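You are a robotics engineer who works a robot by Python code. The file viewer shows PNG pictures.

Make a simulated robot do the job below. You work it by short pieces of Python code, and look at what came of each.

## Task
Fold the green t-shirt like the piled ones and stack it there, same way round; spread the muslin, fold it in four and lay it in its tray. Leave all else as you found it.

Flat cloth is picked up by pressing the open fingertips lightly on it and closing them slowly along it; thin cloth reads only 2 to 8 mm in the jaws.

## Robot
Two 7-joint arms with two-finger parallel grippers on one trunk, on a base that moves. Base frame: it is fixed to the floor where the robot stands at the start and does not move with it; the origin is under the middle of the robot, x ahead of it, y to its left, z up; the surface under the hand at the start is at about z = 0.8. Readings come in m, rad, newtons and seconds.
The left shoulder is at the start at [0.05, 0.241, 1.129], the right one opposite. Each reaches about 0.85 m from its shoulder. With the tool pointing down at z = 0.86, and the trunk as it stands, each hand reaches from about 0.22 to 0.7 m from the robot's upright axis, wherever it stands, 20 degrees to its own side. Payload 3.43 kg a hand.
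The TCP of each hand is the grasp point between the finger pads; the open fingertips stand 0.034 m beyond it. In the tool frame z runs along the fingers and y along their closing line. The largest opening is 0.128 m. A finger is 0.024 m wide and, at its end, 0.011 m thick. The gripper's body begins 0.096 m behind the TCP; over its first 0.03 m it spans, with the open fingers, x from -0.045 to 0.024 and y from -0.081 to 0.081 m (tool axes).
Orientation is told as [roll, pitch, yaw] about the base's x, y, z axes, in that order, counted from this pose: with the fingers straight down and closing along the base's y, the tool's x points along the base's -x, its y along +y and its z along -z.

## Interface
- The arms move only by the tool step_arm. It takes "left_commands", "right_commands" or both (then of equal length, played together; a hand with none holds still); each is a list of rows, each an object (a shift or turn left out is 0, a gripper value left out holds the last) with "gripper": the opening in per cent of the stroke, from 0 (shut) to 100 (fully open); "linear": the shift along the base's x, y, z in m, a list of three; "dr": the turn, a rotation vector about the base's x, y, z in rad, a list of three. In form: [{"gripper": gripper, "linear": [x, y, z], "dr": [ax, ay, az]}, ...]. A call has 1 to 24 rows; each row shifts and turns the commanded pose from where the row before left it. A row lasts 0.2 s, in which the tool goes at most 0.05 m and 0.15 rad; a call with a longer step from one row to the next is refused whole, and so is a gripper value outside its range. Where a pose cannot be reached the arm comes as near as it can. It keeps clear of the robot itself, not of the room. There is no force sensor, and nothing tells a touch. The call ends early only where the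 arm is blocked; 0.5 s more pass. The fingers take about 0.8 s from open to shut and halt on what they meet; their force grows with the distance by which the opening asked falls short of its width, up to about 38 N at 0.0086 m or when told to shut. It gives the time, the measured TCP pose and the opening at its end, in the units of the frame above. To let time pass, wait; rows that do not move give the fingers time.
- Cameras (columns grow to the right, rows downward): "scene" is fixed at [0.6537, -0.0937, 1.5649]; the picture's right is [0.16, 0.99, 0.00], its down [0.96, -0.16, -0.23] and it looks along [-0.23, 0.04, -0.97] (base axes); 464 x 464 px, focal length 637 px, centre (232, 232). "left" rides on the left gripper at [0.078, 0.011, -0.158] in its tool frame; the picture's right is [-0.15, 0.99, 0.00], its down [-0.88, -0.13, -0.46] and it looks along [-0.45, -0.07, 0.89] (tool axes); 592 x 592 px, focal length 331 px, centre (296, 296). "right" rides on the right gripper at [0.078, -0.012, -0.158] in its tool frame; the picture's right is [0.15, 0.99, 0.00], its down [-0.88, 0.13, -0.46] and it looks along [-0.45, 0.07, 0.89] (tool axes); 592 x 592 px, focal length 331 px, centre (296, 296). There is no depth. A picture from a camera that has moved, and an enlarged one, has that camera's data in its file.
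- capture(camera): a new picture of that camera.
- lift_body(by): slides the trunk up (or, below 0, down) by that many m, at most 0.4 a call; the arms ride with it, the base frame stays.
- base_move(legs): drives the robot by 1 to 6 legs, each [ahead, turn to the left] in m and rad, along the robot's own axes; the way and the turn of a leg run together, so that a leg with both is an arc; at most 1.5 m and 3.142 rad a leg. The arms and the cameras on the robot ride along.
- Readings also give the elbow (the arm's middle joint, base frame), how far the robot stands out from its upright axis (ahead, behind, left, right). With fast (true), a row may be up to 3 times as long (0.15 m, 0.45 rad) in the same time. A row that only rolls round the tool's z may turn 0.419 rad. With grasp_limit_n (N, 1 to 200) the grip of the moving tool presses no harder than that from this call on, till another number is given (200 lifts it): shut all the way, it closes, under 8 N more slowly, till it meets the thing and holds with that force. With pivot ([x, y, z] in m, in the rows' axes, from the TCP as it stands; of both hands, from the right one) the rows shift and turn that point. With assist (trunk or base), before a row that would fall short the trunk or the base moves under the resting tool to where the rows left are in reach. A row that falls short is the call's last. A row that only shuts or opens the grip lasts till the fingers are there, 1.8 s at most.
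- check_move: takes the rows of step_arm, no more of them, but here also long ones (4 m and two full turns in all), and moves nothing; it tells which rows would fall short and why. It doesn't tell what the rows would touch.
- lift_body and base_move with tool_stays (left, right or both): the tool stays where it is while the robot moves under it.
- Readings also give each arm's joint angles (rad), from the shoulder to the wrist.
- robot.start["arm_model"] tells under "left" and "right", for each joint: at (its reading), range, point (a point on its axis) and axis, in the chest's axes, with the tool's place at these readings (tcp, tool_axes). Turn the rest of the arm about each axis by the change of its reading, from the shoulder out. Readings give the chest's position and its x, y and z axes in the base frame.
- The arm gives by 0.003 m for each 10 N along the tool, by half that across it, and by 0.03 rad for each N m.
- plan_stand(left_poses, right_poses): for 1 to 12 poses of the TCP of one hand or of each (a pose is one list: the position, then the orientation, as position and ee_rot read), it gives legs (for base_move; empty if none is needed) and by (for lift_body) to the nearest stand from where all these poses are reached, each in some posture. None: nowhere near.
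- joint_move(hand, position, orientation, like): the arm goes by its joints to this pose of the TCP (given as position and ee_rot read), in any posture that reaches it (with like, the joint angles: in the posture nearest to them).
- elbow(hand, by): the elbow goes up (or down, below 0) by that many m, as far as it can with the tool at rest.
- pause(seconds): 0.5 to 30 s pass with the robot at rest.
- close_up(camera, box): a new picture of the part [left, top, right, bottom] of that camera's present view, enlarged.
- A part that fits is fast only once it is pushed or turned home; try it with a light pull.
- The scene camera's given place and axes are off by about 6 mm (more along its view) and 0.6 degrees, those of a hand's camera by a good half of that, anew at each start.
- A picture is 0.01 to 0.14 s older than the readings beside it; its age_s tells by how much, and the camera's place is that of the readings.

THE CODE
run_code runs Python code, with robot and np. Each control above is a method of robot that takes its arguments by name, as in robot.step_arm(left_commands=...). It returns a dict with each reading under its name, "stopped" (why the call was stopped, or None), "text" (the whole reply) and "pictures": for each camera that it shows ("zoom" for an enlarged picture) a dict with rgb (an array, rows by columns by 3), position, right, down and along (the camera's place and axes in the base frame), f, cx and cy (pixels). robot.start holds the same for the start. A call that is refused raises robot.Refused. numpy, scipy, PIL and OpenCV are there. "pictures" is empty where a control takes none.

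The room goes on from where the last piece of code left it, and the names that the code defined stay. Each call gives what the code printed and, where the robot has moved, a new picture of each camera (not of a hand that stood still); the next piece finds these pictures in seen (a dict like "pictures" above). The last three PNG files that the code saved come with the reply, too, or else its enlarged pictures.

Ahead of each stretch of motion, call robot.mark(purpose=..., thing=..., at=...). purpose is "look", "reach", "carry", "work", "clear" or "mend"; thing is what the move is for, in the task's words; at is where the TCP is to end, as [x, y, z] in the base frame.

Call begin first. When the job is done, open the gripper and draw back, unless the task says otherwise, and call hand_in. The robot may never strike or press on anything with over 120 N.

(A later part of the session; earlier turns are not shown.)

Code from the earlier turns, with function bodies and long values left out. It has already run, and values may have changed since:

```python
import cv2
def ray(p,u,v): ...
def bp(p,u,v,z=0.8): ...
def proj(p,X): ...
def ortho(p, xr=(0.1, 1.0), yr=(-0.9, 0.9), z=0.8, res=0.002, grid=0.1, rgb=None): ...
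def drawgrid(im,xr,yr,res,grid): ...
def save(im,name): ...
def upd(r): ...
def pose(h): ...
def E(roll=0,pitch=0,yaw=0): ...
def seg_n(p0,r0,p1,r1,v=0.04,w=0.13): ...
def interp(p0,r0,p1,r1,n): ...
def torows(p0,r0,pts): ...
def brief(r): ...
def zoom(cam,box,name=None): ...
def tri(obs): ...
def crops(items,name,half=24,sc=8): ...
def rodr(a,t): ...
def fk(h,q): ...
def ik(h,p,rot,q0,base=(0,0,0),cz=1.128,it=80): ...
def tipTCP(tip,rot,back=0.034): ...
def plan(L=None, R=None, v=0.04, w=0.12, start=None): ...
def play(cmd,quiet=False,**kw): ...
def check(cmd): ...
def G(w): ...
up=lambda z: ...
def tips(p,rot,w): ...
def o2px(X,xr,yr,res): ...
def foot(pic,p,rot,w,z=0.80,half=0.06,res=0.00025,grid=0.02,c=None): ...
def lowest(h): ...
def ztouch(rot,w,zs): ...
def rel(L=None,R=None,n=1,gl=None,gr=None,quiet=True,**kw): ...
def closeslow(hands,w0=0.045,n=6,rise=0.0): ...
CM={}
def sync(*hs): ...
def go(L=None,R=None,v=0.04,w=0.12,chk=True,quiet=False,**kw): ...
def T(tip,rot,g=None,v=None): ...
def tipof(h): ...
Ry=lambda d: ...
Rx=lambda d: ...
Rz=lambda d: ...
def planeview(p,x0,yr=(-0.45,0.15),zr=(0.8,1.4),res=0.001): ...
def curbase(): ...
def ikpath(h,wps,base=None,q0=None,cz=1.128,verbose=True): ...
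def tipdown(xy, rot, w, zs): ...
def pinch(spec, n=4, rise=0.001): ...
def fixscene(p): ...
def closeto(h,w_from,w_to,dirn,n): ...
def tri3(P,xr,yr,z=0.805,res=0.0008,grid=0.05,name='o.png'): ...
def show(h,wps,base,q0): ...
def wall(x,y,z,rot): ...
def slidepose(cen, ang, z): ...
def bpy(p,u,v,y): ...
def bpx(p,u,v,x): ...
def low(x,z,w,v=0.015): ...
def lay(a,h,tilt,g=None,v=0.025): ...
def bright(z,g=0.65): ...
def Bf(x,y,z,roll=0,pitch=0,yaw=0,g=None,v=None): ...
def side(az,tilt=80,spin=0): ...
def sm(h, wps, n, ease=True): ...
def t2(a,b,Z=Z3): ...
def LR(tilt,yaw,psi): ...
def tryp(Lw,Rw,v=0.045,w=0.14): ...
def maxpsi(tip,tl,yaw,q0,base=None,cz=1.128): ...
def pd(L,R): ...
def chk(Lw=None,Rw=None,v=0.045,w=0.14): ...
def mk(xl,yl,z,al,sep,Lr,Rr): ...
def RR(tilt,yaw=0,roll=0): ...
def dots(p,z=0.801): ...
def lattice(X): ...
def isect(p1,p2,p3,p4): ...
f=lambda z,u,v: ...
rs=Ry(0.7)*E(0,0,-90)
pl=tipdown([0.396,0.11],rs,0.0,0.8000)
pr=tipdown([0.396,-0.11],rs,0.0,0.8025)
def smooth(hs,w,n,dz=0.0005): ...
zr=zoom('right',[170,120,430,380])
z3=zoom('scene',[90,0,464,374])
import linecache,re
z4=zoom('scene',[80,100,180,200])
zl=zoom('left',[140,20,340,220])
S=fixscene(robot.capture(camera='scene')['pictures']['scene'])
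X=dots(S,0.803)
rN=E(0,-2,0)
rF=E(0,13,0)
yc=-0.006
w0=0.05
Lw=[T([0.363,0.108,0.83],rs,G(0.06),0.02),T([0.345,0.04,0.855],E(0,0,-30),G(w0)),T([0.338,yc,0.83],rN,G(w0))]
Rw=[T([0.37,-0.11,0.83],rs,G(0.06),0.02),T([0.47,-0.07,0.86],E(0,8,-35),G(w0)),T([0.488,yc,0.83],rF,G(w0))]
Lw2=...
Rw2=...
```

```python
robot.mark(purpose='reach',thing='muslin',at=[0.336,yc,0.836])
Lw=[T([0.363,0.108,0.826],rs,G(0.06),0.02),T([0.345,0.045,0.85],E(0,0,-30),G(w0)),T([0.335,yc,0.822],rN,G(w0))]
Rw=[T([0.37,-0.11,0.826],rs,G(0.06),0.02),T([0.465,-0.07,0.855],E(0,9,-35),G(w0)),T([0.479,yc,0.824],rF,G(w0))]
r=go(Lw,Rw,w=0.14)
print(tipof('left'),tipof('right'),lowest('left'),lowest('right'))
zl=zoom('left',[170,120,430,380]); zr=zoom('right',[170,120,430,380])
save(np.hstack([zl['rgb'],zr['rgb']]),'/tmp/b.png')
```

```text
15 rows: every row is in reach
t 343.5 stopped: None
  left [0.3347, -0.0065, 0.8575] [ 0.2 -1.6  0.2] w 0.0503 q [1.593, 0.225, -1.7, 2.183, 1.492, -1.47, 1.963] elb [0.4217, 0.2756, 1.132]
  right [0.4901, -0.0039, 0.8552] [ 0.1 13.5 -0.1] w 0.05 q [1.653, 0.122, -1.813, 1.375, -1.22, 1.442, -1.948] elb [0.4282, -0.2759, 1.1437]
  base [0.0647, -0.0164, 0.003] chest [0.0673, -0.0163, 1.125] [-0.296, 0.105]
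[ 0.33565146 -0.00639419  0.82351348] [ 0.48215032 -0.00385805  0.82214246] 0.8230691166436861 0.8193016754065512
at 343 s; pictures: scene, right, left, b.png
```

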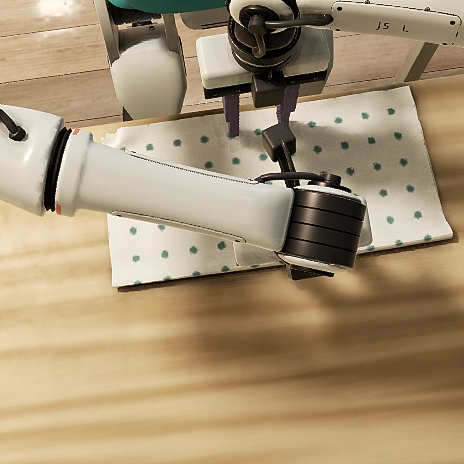

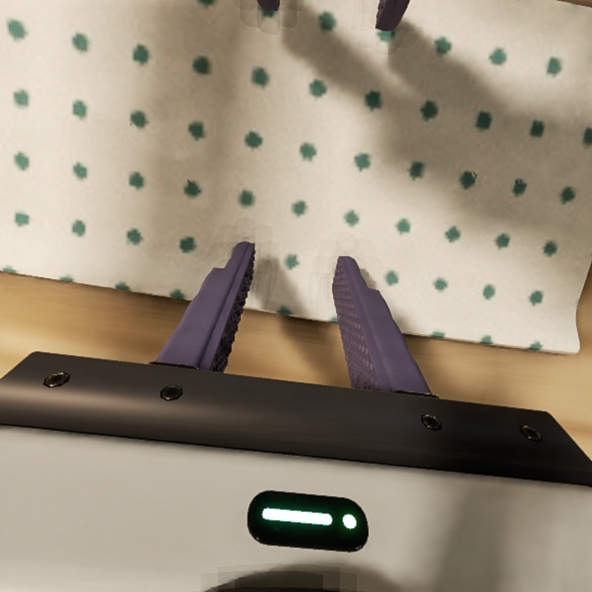

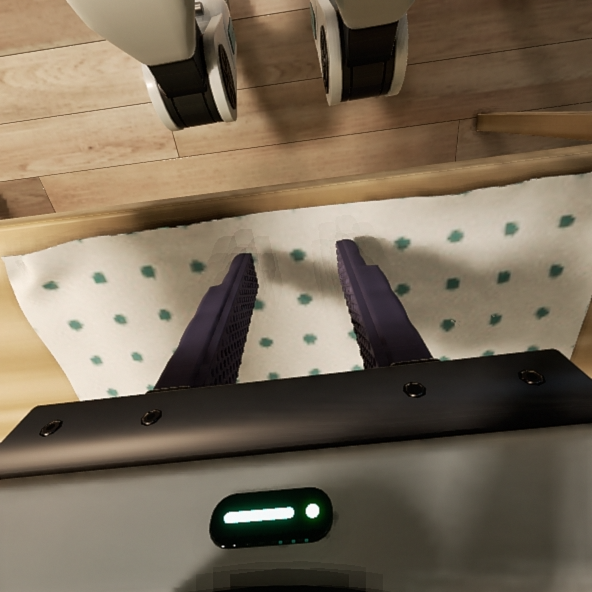

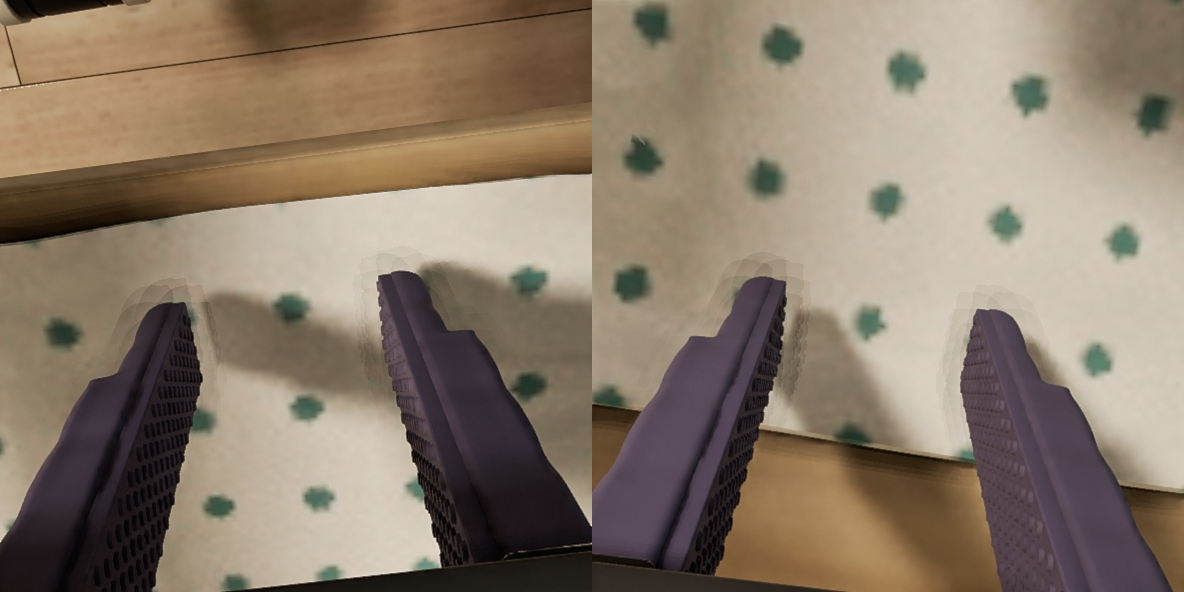

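```python
print('mid dots',bp(zl,291,308,0.803),bp(zr,869-592,322,0.804))
pl=tipdown([0.335,-0.006],rN,w0,0.7992); pr=tipdown([0.476,-0.0075],rF,w0,0.8008)
r=go([(pl,rN,None,0.007)],[(pr,rF,None,0.007)],quiet=True); print(lowest('left'),lowest('right'))
if max(lowest('left'),lowest('right'))<0.8035:
    r=pinch({'left':(w0,(0,0)),'right':(w0,(0,0))},n=8,rise=0.0005)
print(lowest('left'),lowest('right'))
zl=zoom('left',[200,150,400,350]); zr=zoom('right',[170,60,430,320])
save(np.hstack([zl['rgb'],zr['rgb']]),'/tmp/b.png')
```

```text
mid dots [ 0.33649383 -0.00558659  0.803     ] [ 0.47903461 -0.00793961  0.804     ]
4 rows: every row is in reach
0.8015856965890231 0.8020856761567757
t 347.6 stopped: None
  left [0.3358, -0.0069, 0.8361] [ 0.  -1.9  0.1] w 0.0022 q [1.557, 0.22, -1.745, 2.178, 1.428, -1.445, 1.969] elb [0.4217, 0.276, 1.1165]
  right [0.4862, -0.0063, 0.8381] [ 0.2 12.9 -0.1] w 0.0019 q [1.627, 0.134, -1.831, 1.396, -1.25, 1.407, -1.939] elb [0.4274, -0.2745, 1.1357]
  base [0.0647, -0.0164, 0.003] chest [0.0669, -0.0162, 1.125] [-0.296, 0.105]
0.8017117287103868 0.8022408408206051
at 348 s; pictures: scene, right, left, b.png
```

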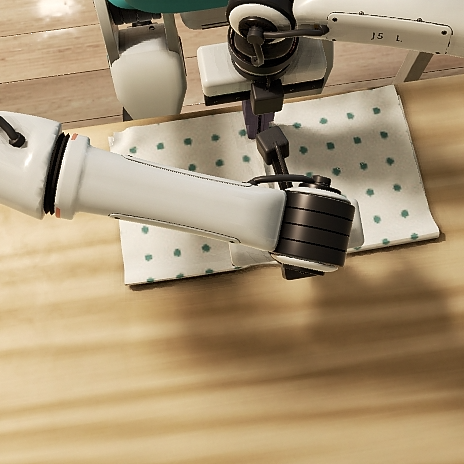

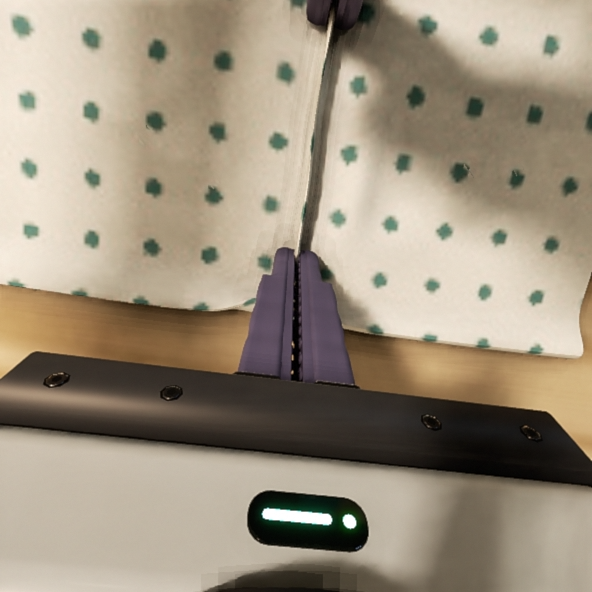

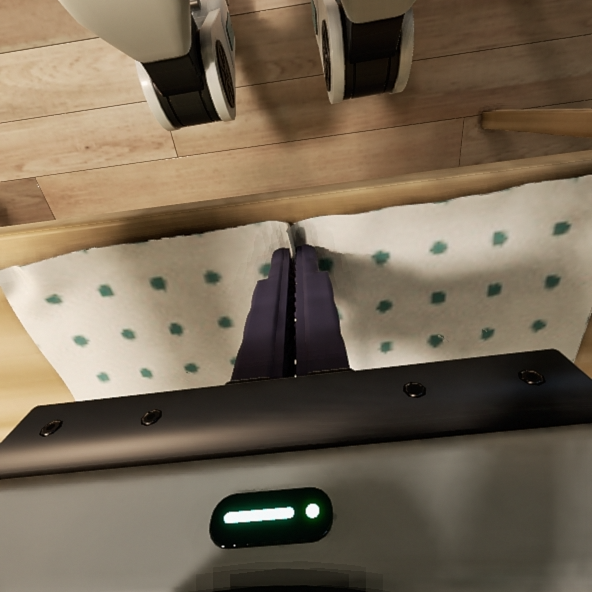

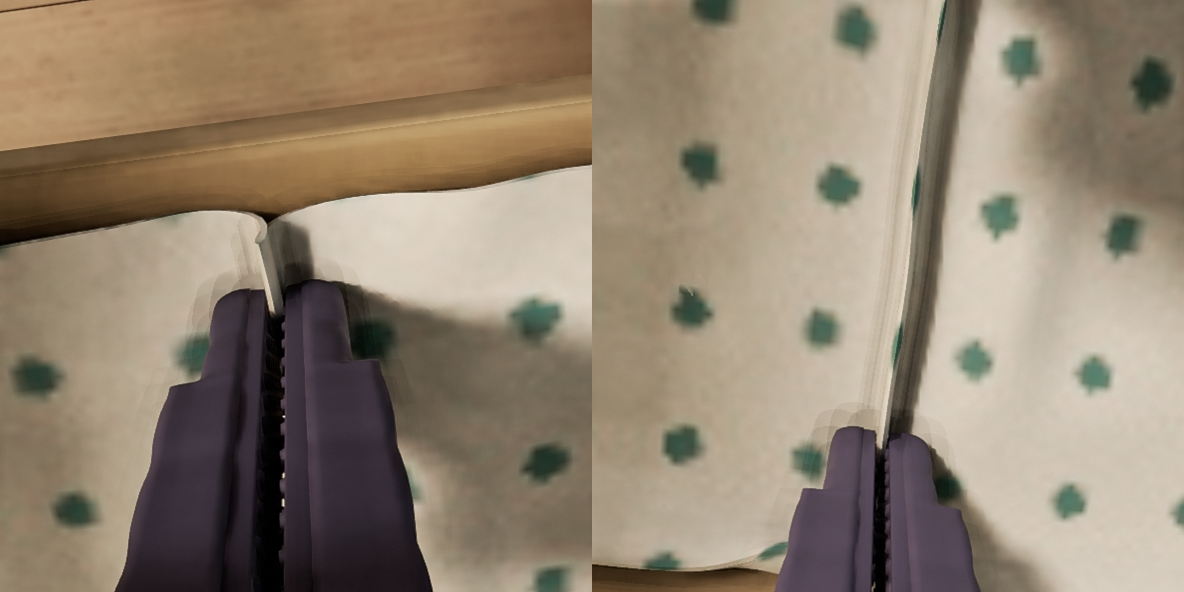

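```python
z1=zoom('scene',[350,60,464,260]); z2=zoom('scene',[80,110,200,300])
save(cv2.resize(np.hstack([z2['rgb'],z1['rgb']]),None,fx=1.5,fy=1.5,interpolation=cv2.INTER_CUBIC),'/tmp/a.png')
zl=zoom('left',[245,185,345,285]); zr=zoom('right',[180,220,400,400])
save(np.hstack([zl['rgb'],zr['rgb']]),'/tmp/b.png')
zl=zoom('left',[0,200,130,330]); zr=zoom('right',[472,240,592,380])
save(np.hstack([zl['rgb'],zr['rgb']]),'/tmp/c.png')
```

```text
at 348 s; pictures: a.png, b.png, c.png
```

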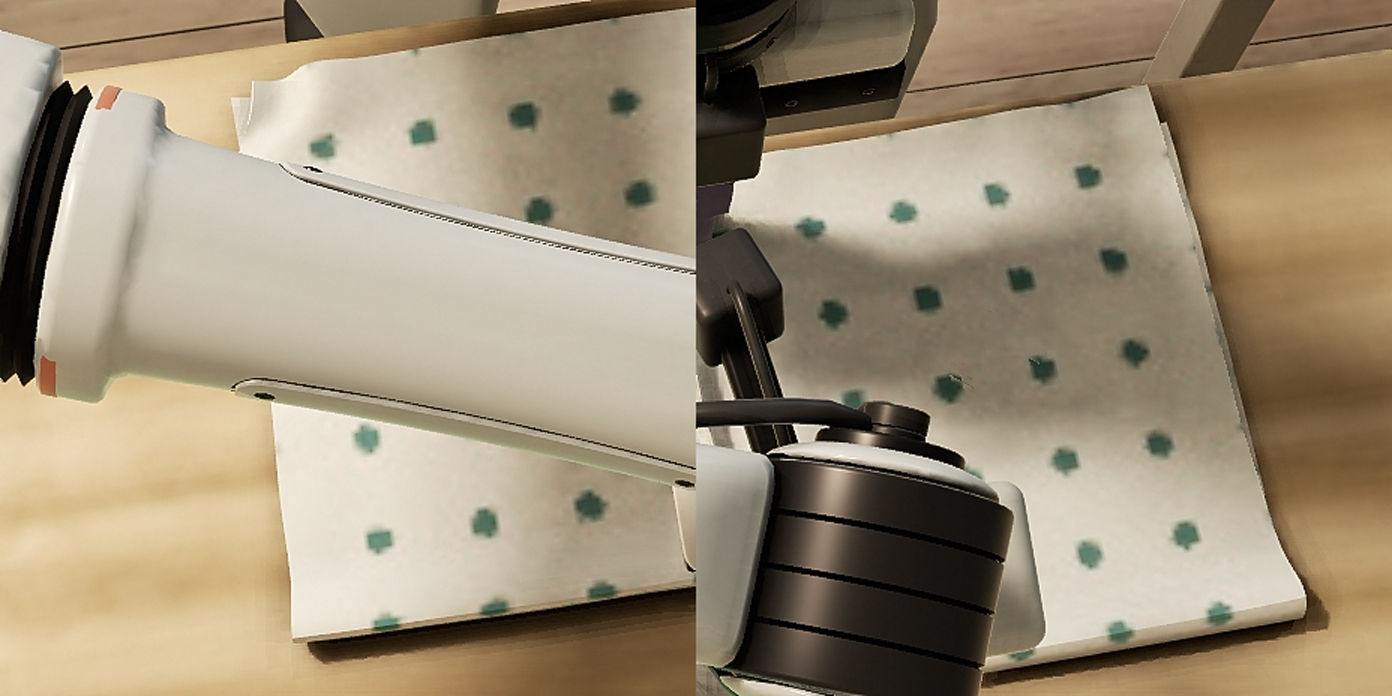

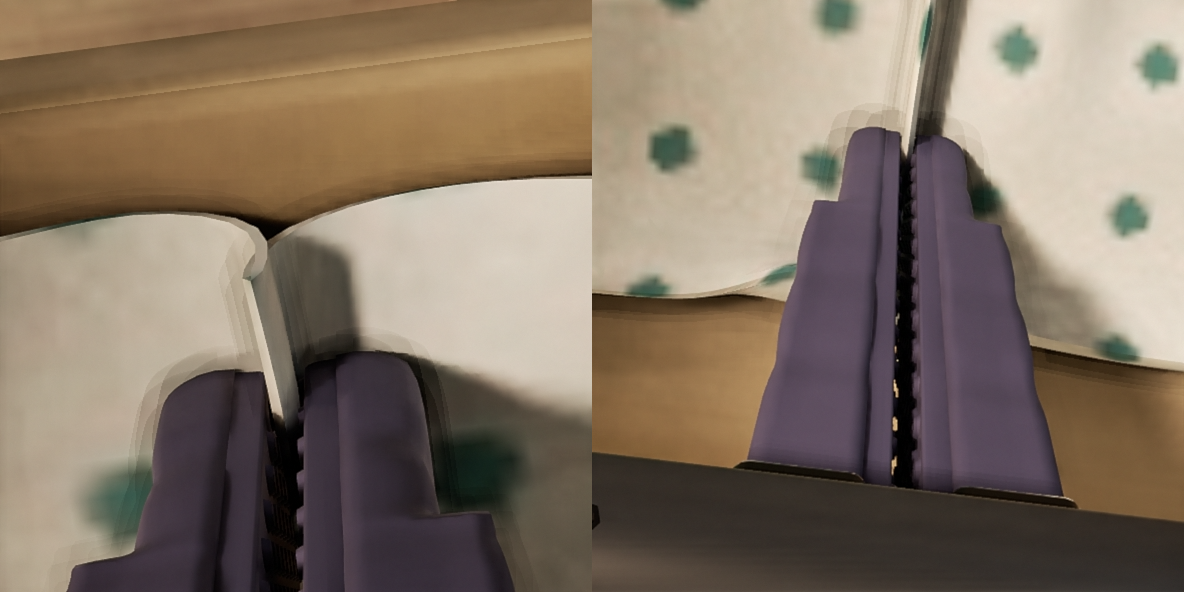

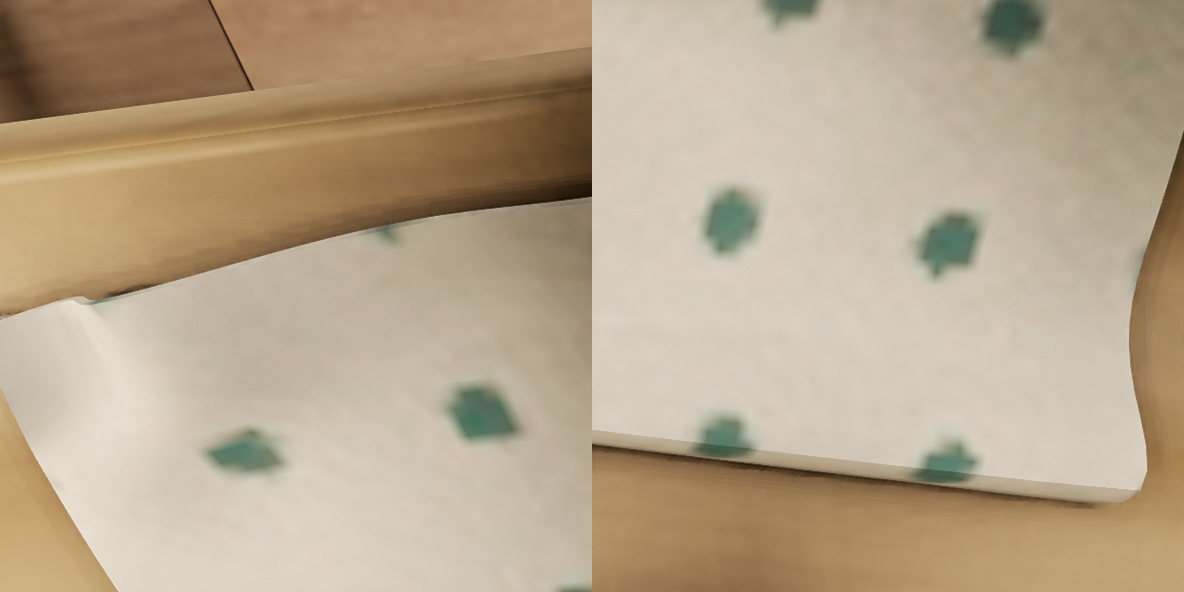

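```python
robot.mark(purpose='work',thing='muslin',at=[0.42,yc,1.08])
sepx=CM['right'][0][0]-0.034*np.sin(np.radians(13))-(CM['left'][0][0]+0.034*np.sin(np.radians(2))); print(sepx, tipof('right')-tipof('left'))
Lw=[T([0.338,-0.006,0.83],rN,None,0.012),T([0.36,-0.006,0.90],rN,None,0.025)]
Rw=[T([0.338+sepx,-0.0075,0.833],rF,None,0.012),T([0.36+sepx,-0.0075,0.904],rF,None,0.025)]
r=go(Lw,Rw)
zl=zoom('left',[120,130,480,490])
save(cv2.resize(bright(zl,0.85),None,fx=1.5,fy=1.5),'/tmp/b.png')
```

```text
0.14099999999999996 [0.14162561 0.00070846 0.0028451 ]
6 rows: every row is in reach
t 349.3 stopped: None
  left [0.3592, -0.0048, 0.935] [ 0.1 -1.8  0.2] w 0.0022 q [1.712, 0.265, -1.525, 2.122, 1.7, -1.581, 1.857] elb [0.4184, 0.2887, 1.1694]
  right [0.5103, -0.0088, 0.9373] [ 0.2 13.1 -0.1] w 0.0019 q [1.778, 0.124, -1.74, 1.295, -1.122, 1.585, -1.998] elb [0.4254, -0.2759, 1.1842]
  base [0.0646, -0.0164, 0.003] chest [0.0683, -0.0166, 1.1257] [-0.296, 0.105]
at 349 s; pictures: scene, right, left, b.png
```

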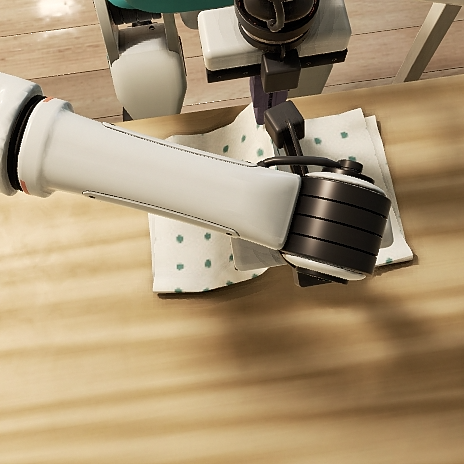

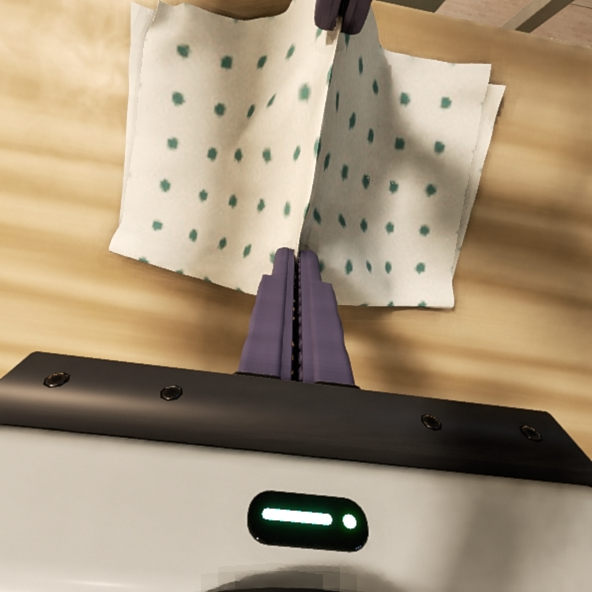

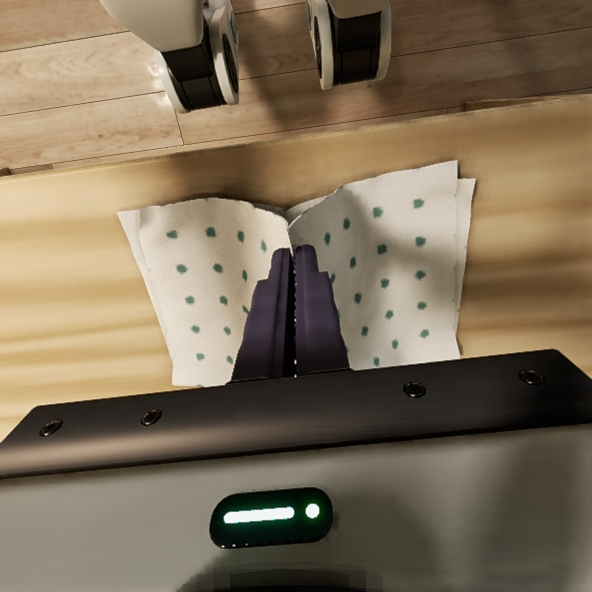

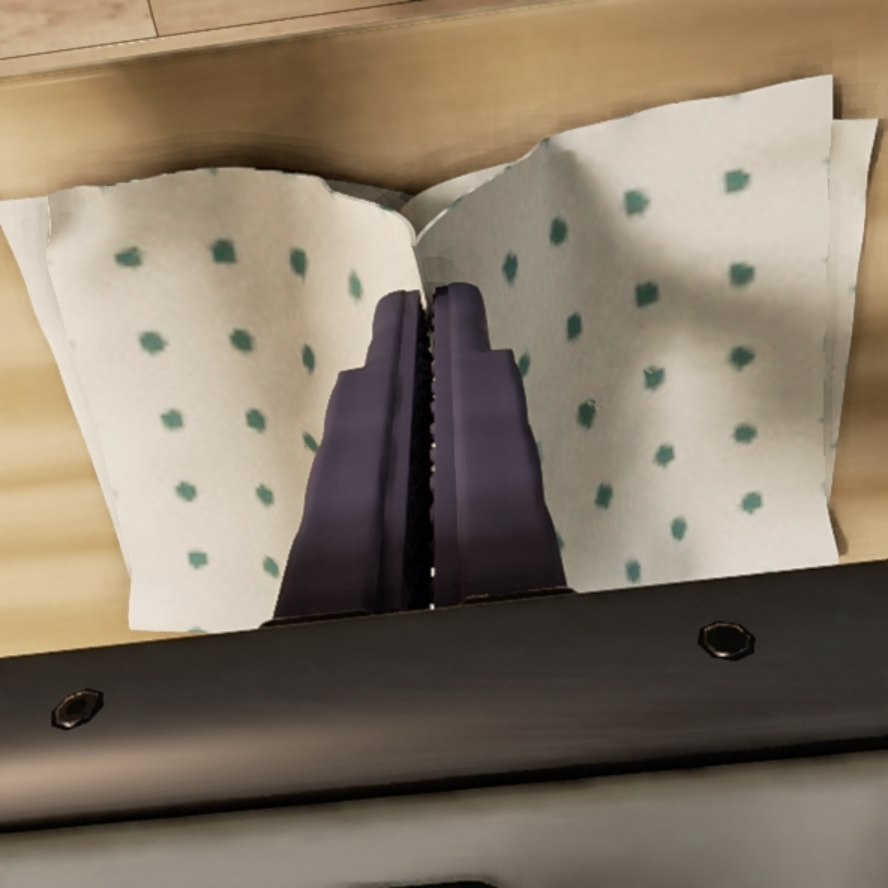

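```python
robot.mark(purpose='mend',thing='muslin',at=[0.364,-0.006,0.90])
r=go([T([0.361,-0.006,0.893],rN,G(0.016),0.01),T([0.364,-0.006,0.865],rN,G(0.028),0.012)])
zl=zoom('left',[190,150,410,370]); zr=zoom('right',[230,0,450,220])
save(np.hstack([bright(zl,0.85),zr['rgb']]),'/tmp/b.png')
z1=zoom('scene',[200,70,340,210]); save(cv2.resize(bright(z1,0.85),None,fx=1.6,fy=1.6),'/tmp/a.png')
```

```text
4 rows: every row is in reach
t 350.8 stopped: None
  left [0.3627, -0.0049, 0.901] [ 0.1 -1.9  0.1] w 0.0282 q [1.669, 0.264, -1.609, 2.122, 1.614, -1.522, 1.854] elb [0.42, 0.2873, 1.1528]
  right [0.5103, -0.0088, 0.9373] [ 0.2 13.1 -0.1] w 0.0019 q [1.78, 0.124, -1.738, 1.295, -1.122, 1.587, -1.998] elb [0.4254, -0.2759, 1.1842]
  base [0.0647, -0.0164, 0.003] chest [0.0665, -0.0166, 1.1243] [-0.296, 0.105]
at 351 s; pictures: scene, left, b.png, a.png
```

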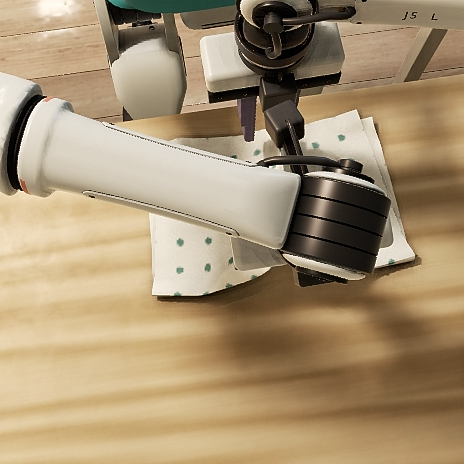

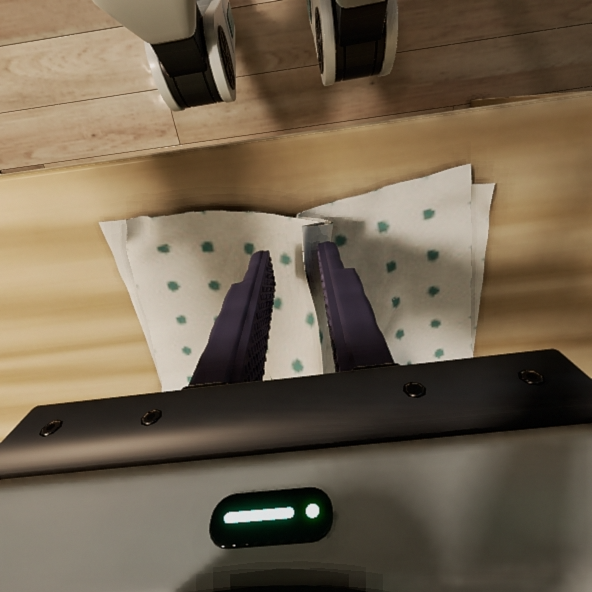

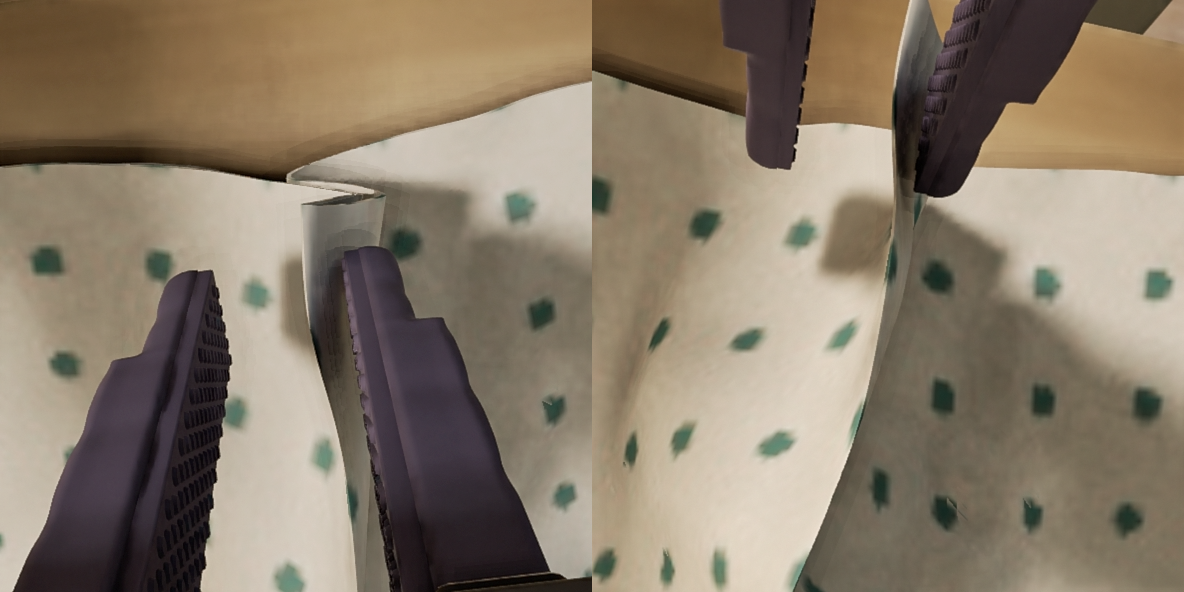

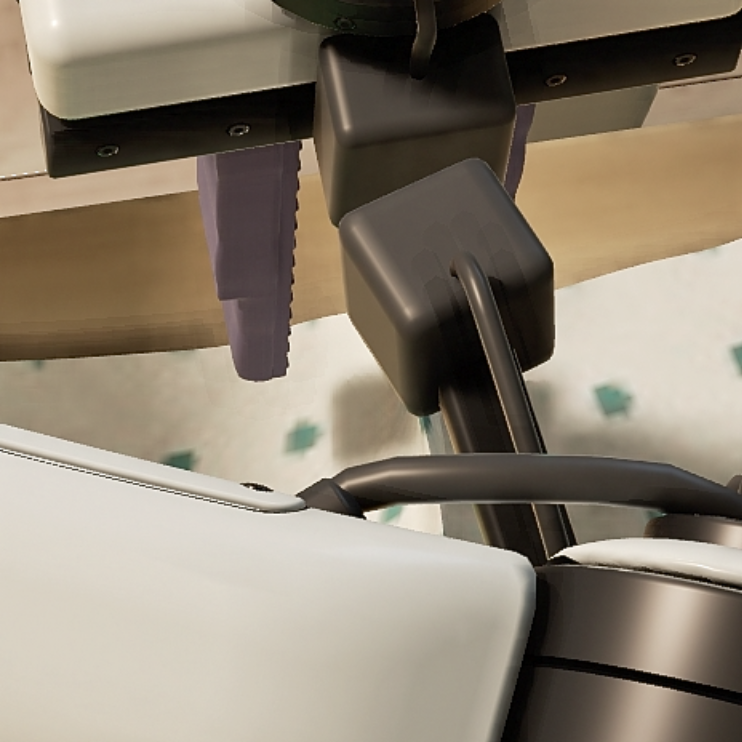

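```python
zl=zoom('left',[270,190,360,280]); zr=zoom('right',[280,0,400,120])
save(np.hstack([bright(zl,0.85),zr['rgb']]),'/tmp/b.png')
pl_=robot.capture(camera='left')['pictures']['left']; pr_=robot.capture(camera='right')['pictures']['right']
s=220/592
L=lambda u,v:(pl_,190+u*s,150+v*s); R=lambda u,v:(pr_,230+(u-592)*s,v*s)
print('top',tri([L(302,205),R(917,-8)]),'elbow',tri([L(385,197),R(943,42)]))
print('ridge dot1',tri([L(313,345),R(895,105)]),'dot2',tri([L(352,500),R(890,265)]))
print('-y leg dots',tri([L(256,293),R(800,233)]),tri([L(322,455),R(843,335)]))
print('+y leg dots',tri([L(404,243),R(937,276)]),tri([L(520,206),R(1045,283)]))
print(tipof('left'))
```

```text
top (array([0.337 , 0.0024, 0.8713]), [[-0.9, -0.0], [0.8, 0.3]]) elbow (array([0.3405, 0.016 , 0.8615]), [[-8.7, 0.4], [7.9, 1.7]])
ridge dot1 (array([3.646e-01, 5.000e-04, 8.825e-01]), [[-1.3, -0.0], [1.2, 0.4]]) dot2 (array([0.3992, 0.004 , 0.8927]), [[-1.9, -0.1], [1.8, 0.5]])
-y leg dots (array([ 0.3738, -0.0151,  0.826 ]), [[-1.4, 0.0], [1.3, 0.5]]) (array([ 0.4067, -0.0019,  0.8614]), [[-1.0, -0.0], [0.9, 0.3]])
+y leg dots (array([0.3725, 0.0287, 0.8068]), [[-1.3, -0.0], [1.1, 0.3]]) (array([0.3678, 0.0635, 0.8025]), [[-1.3, -0.0], [1.2, 0.2]])
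[ 0.36385571 -0.00483084  0.86701972]
at 351 s; pictures: b.png
```

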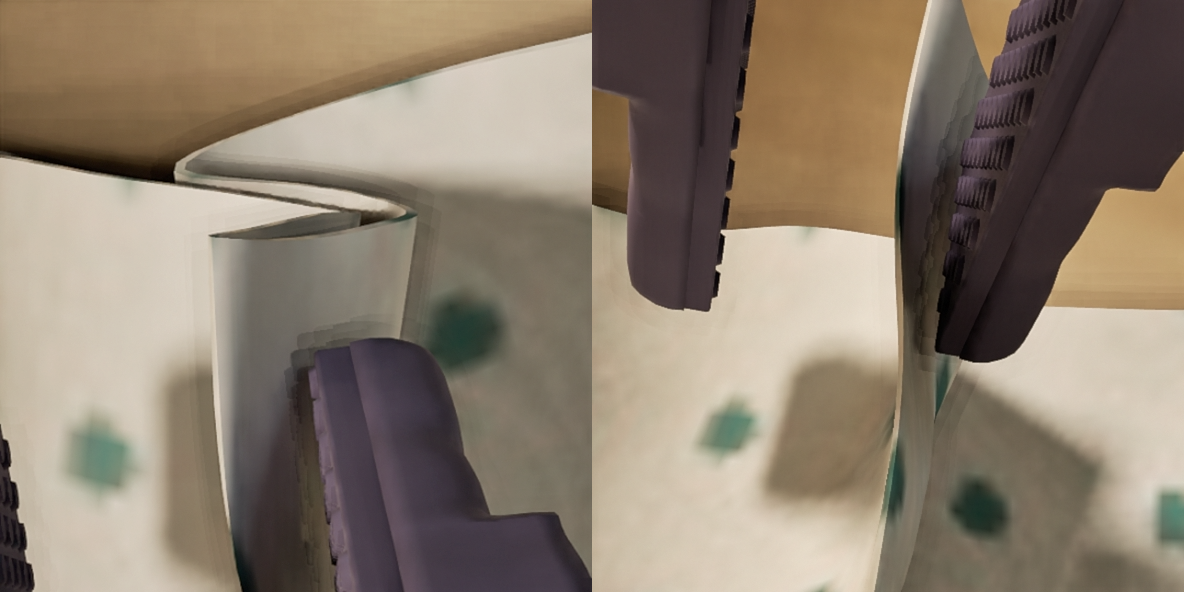

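```python
r=go([T([0.366,0.005,0.866],rN,G(0.04),0.006),T([0.366,0.005,0.840],rN,G(0.04),0.01)],quiet=True)
zl=zoom('left',[190,150,410,370]); zr=zoom('right',[230,0,450,220])
save(np.hstack([bright(zl,0.85),zr['rgb']]),'/tmp/a.png')
r=pinch({'left':(0.04,(0,-0.003))},n=5,rise=0.002)
zl=zoom('left',[190,150,410,370]); zr=zoom('right',[230,0,450,220])
save(np.hstack([bright(zl,0.85),zr['rgb']]),'/tmp/b.png')
```

```text
5 rows: every row is in reach
t 354.7 stopped: None
  left [0.3645, 0.0023, 0.8767] [ 0.1 -1.8  0.1] w 0.0026 q [1.625, 0.286, -1.655, 2.135, 1.546, -1.496, 1.845] elb [0.419, 0.2938, 1.1375]
  right [0.5103, -0.0088, 0.9371] [ 0.2 13.1 -0.1] w 0.0019 q [1.78, 0.124, -1.738, 1.295, -1.122, 1.587, -1.998] elb [0.4254, -0.2759, 1.1842]
  base [0.0647, -0.0164, 0.003] chest [0.0666, -0.0166, 1.1243] [-0.296, 0.105]
at 355 s; pictures: scene, left, a.png, b.png
```

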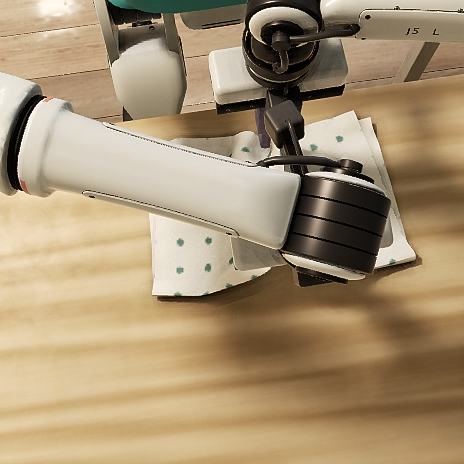

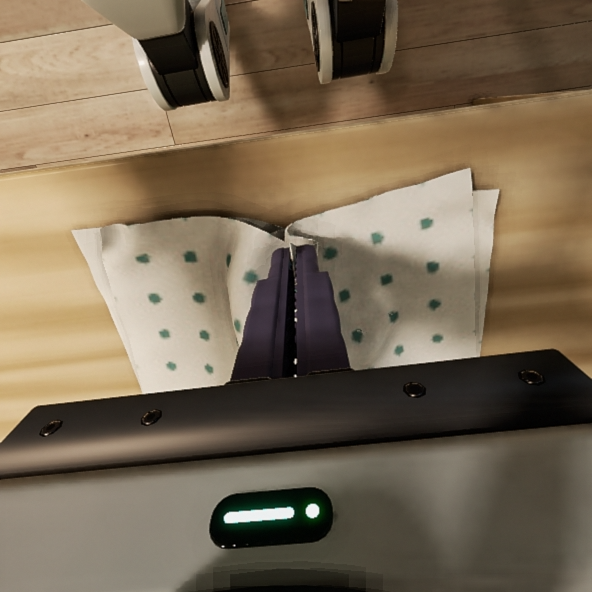

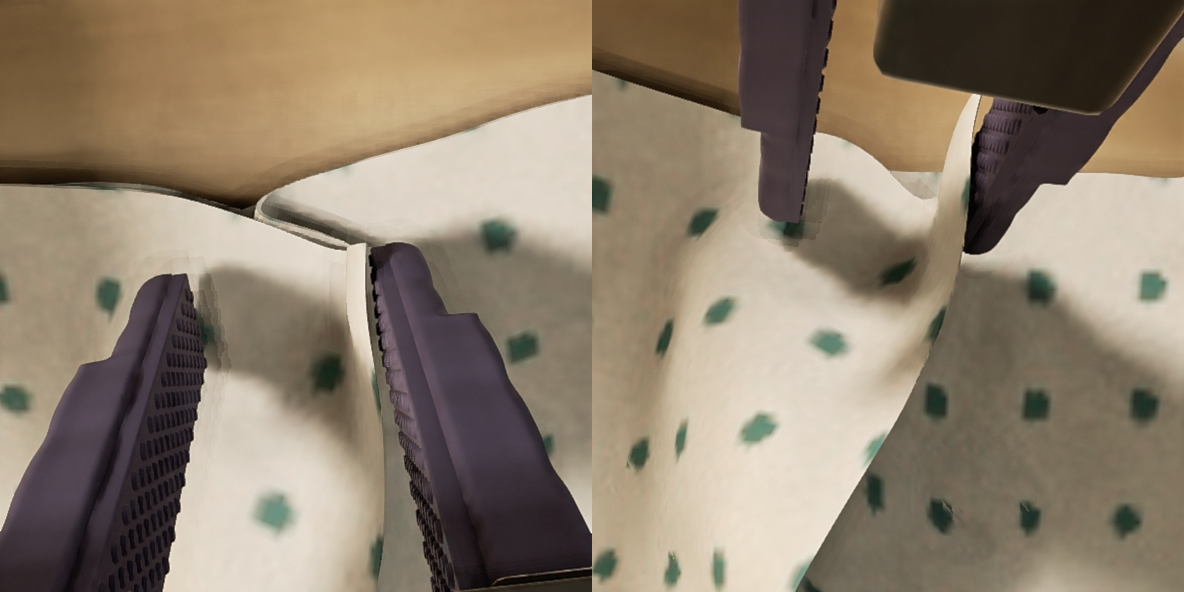

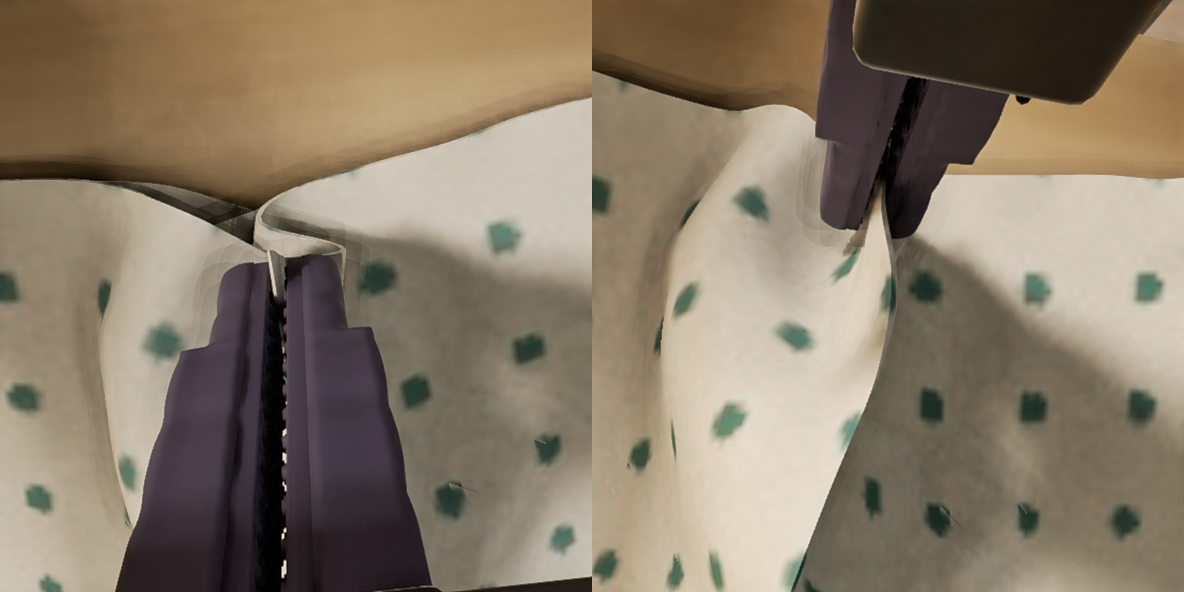

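```python
robot.mark(purpose='work',thing='muslin',at=[0.41,yc,1.07])
Lw=[T([0.372,-0.004,0.915],rN,None,0.02),T([0.39,-0.005,0.975],E(0,-4,0),None,0.02),T([0.41,-0.005,1.03],E(0,-6,0),None,0.02)]
Rw=[T([0.513,-0.0075,0.925],rF,None,0.02),T([0.532,-0.0075,0.985],E(0,11,0),None,0.02),T([0.552,-0.0075,1.04],E(0,9,0),None,0.02)]
r=go(Lw,Rw)
r=upd(robot.pause(seconds=1.0))
zl=zoom('left',[170,100,430,360]); zr=zoom('right',[170,0,470,300])
save(np.hstack([bright(zl,0.85),zr['rgb']]),'/tmp/b.png')
```

```text
11 rows: every row is in reach
t 357.4 stopped: None
  left [0.4062, -0.0043, 1.0672] [-0.1 -5.9 -0.3] w 0.0026 q [1.934, 0.264, -1.34, 1.876, 1.906, -1.768, 1.669] elb [0.3986, 0.291, 1.2368]
  right [0.5612, -0.0057, 1.0756] [0.1 8.9 0. ] w 0.0019 q [1.967, -0.024, -1.634, 0.871, -1.087, 1.861, -2.187] elb [0.4029, -0.2285, 1.2441]
  base [0.0646, -0.0164, 0.003] chest [0.0666, -0.0167, 1.1246] [-0.296, 0.105]
at 359 s; pictures: scene, right, left, b.png
```

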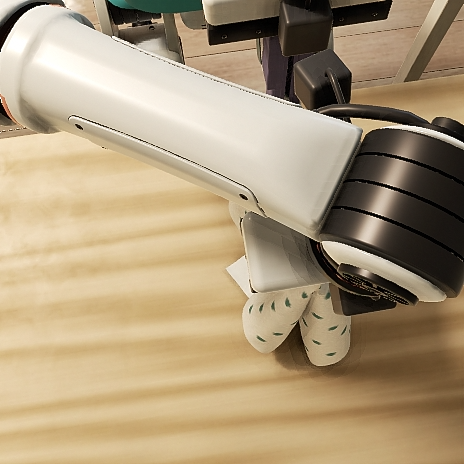

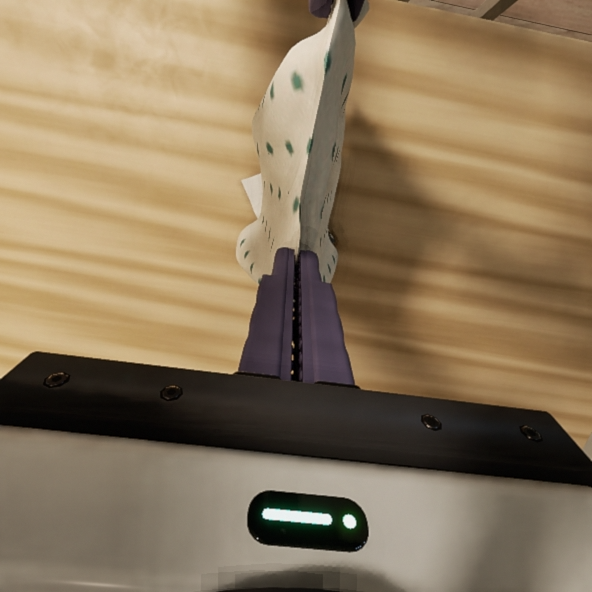

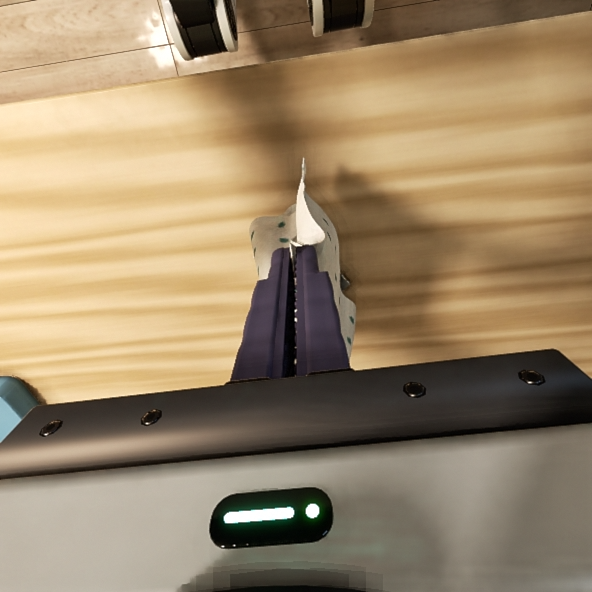

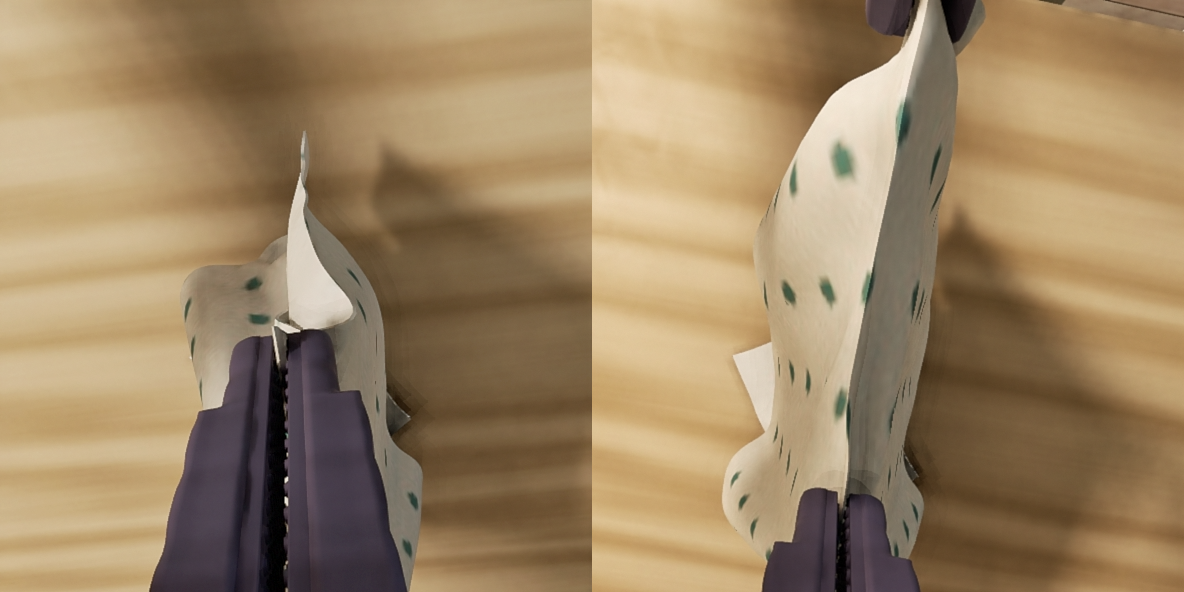

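```python
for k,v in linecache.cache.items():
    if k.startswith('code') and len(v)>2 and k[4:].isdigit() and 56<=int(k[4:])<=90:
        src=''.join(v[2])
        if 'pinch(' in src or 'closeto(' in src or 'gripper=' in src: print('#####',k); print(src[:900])
z1=zoom('scene',[200,180,380,380]); save(cv2.resize(bright(z1,0.85),None,fx=1.8,fy=1.8),'/tmp/a.png')
```

```text
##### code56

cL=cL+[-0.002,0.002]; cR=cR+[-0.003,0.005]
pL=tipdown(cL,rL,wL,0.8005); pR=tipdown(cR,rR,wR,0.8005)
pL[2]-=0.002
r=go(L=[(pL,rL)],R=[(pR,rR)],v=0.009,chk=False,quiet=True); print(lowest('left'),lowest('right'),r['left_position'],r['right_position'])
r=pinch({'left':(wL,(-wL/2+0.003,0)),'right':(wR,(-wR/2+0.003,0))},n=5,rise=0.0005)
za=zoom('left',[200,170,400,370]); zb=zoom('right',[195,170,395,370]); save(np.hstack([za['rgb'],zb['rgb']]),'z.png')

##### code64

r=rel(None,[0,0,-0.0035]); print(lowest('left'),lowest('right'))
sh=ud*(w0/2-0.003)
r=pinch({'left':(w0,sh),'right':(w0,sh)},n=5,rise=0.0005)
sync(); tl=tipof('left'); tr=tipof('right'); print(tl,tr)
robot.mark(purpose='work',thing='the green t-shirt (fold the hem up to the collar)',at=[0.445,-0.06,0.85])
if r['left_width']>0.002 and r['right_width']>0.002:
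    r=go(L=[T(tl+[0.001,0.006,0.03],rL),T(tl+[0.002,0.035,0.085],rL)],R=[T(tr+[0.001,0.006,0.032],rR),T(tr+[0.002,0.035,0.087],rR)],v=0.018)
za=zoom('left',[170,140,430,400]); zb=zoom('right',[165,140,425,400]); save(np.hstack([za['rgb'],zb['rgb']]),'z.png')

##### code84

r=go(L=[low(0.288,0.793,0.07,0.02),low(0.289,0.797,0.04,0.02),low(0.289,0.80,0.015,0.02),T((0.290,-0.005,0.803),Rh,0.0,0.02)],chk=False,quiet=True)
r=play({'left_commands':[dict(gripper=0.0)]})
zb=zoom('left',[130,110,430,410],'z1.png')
at 359 s; pictures: a.png
```

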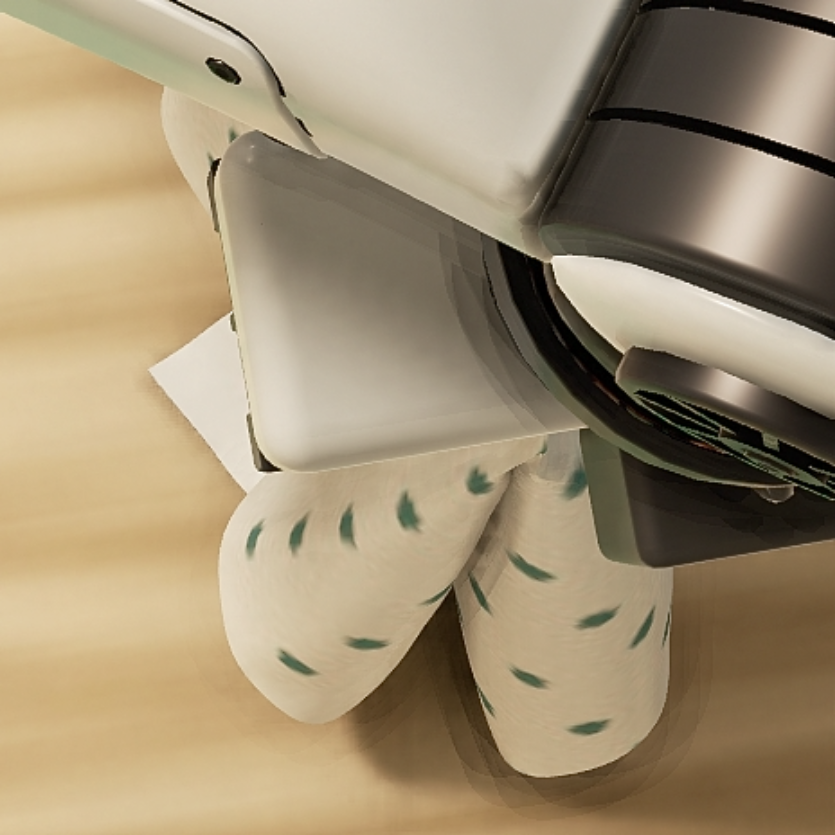

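```python
robot.mark(purpose='mend',thing='muslin',at=[0.555,0.08,1.34])
Lw=[T([0.41,-0.005,1.035],E(0,-6,0)),T([0.415,0.005,1.06],E(0,-9,0)*Rz(-5)),T([0.48,0.04,1.18],E(0,-28,0)*Rz(-45)),T([0.59,0.085,1.32],E(0,-52,0)*Rz(-100))]
Rw=[T([0.556,-0.008,1.045],E(0,9,0),G(0.03),0.004),T([0.572,-0.04,1.075],E(6,8,-5),G(0.04)),T([0.56,-0.14,1.05],Rx(35)*Rz(-55),G(0.05)),T([0.53,-0.16,0.975],side(72,82),G(0.05))]
ikpath('left',Lw);ikpath('right',Rw)
r=go(Lw,Rw,v=0.03,w=0.13)
if r: r=upd(robot.pause(seconds=3))
```

```text
left [ 0.41 -0.    1.07] err 0.000 [ 1.93  0.27 -1.34  1.88  1.9  -1.77  1.67] elb [0.4  0.29 1.24] wr [ 0.38 -0.01  1.3 ]
  left [0.41 0.   1.09] err 0.000 [ 1.97  0.29 -1.3   1.88  1.91 -1.81  1.57] elb [0.39 0.3  1.25] wr [0.37 0.01 1.33]
  left [0.46 0.04 1.21] err 0.000 [ 2.12  0.34 -1.17  1.77  1.72 -1.97  0.68] elb [0.37 0.31 1.29] wr [0.35 0.04 1.42]
  left [0.56 0.08 1.34] err 0.000 [ 2.25  0.41 -1.21  1.54  1.35 -1.83 -0.68] elb [0.34 0.33 1.32] wr [0.38 0.09 1.49]
  right [ 0.56 -0.01  1.08] err 0.000 [ 1.96 -0.03 -1.64  0.85 -1.09  1.86 -2.2 ] elb [ 0.4  -0.23  1.25] wr [ 0.6  -0.01  1.31]
  right [ 0.58 -0.04  1.11] err 0.000 [ 1.99  0.12 -1.6   0.91 -1.06  1.84 -2.16] elb [ 0.4  -0.27  1.25] wr [ 0.61 -0.07  1.34]
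  right [ 0.56 -0.16  1.08] err 0.000 [ 1.87  0.84 -1.56  1.54 -0.92  1.4  -1.44] elb [ 0.33 -0.47  1.19] wr [ 0.56 -0.29  1.27]
  right [ 0.52 -0.19  0.98] err 0.000 [ 1.16  1.36 -1.48  1.92 -0.08  0.67 -1.83] elb [ 0.2  -0.56  1.1 ] wr [ 0.45 -0.41  1.01]
21 rows: every row is in reach
t 363.2 stopped: None
  left [0.5639, 0.0838, 1.3423] [ 51.9   8.3 -96. ] w 0.0026 q [2.447, 0.431, -1.473, 1.525, 1.532, -1.655, -0.658] elb [0.2992, 0.3396, 1.3484]
  right [0.5239, -0.1918, 0.979] [  -2.2   82.4 -110.4] w 0.0501 q [1.178, 1.36, -1.503, 1.911, -0.066, 0.675, -1.827] elb [0.1963, -0.5559, 1.0944]
  base [0.0647, -0.0164, 0.003] chest [0.0668, -0.0152, 1.1248] [-0.296, 0.105]
at 366 s; pictures: scene, right, left
```

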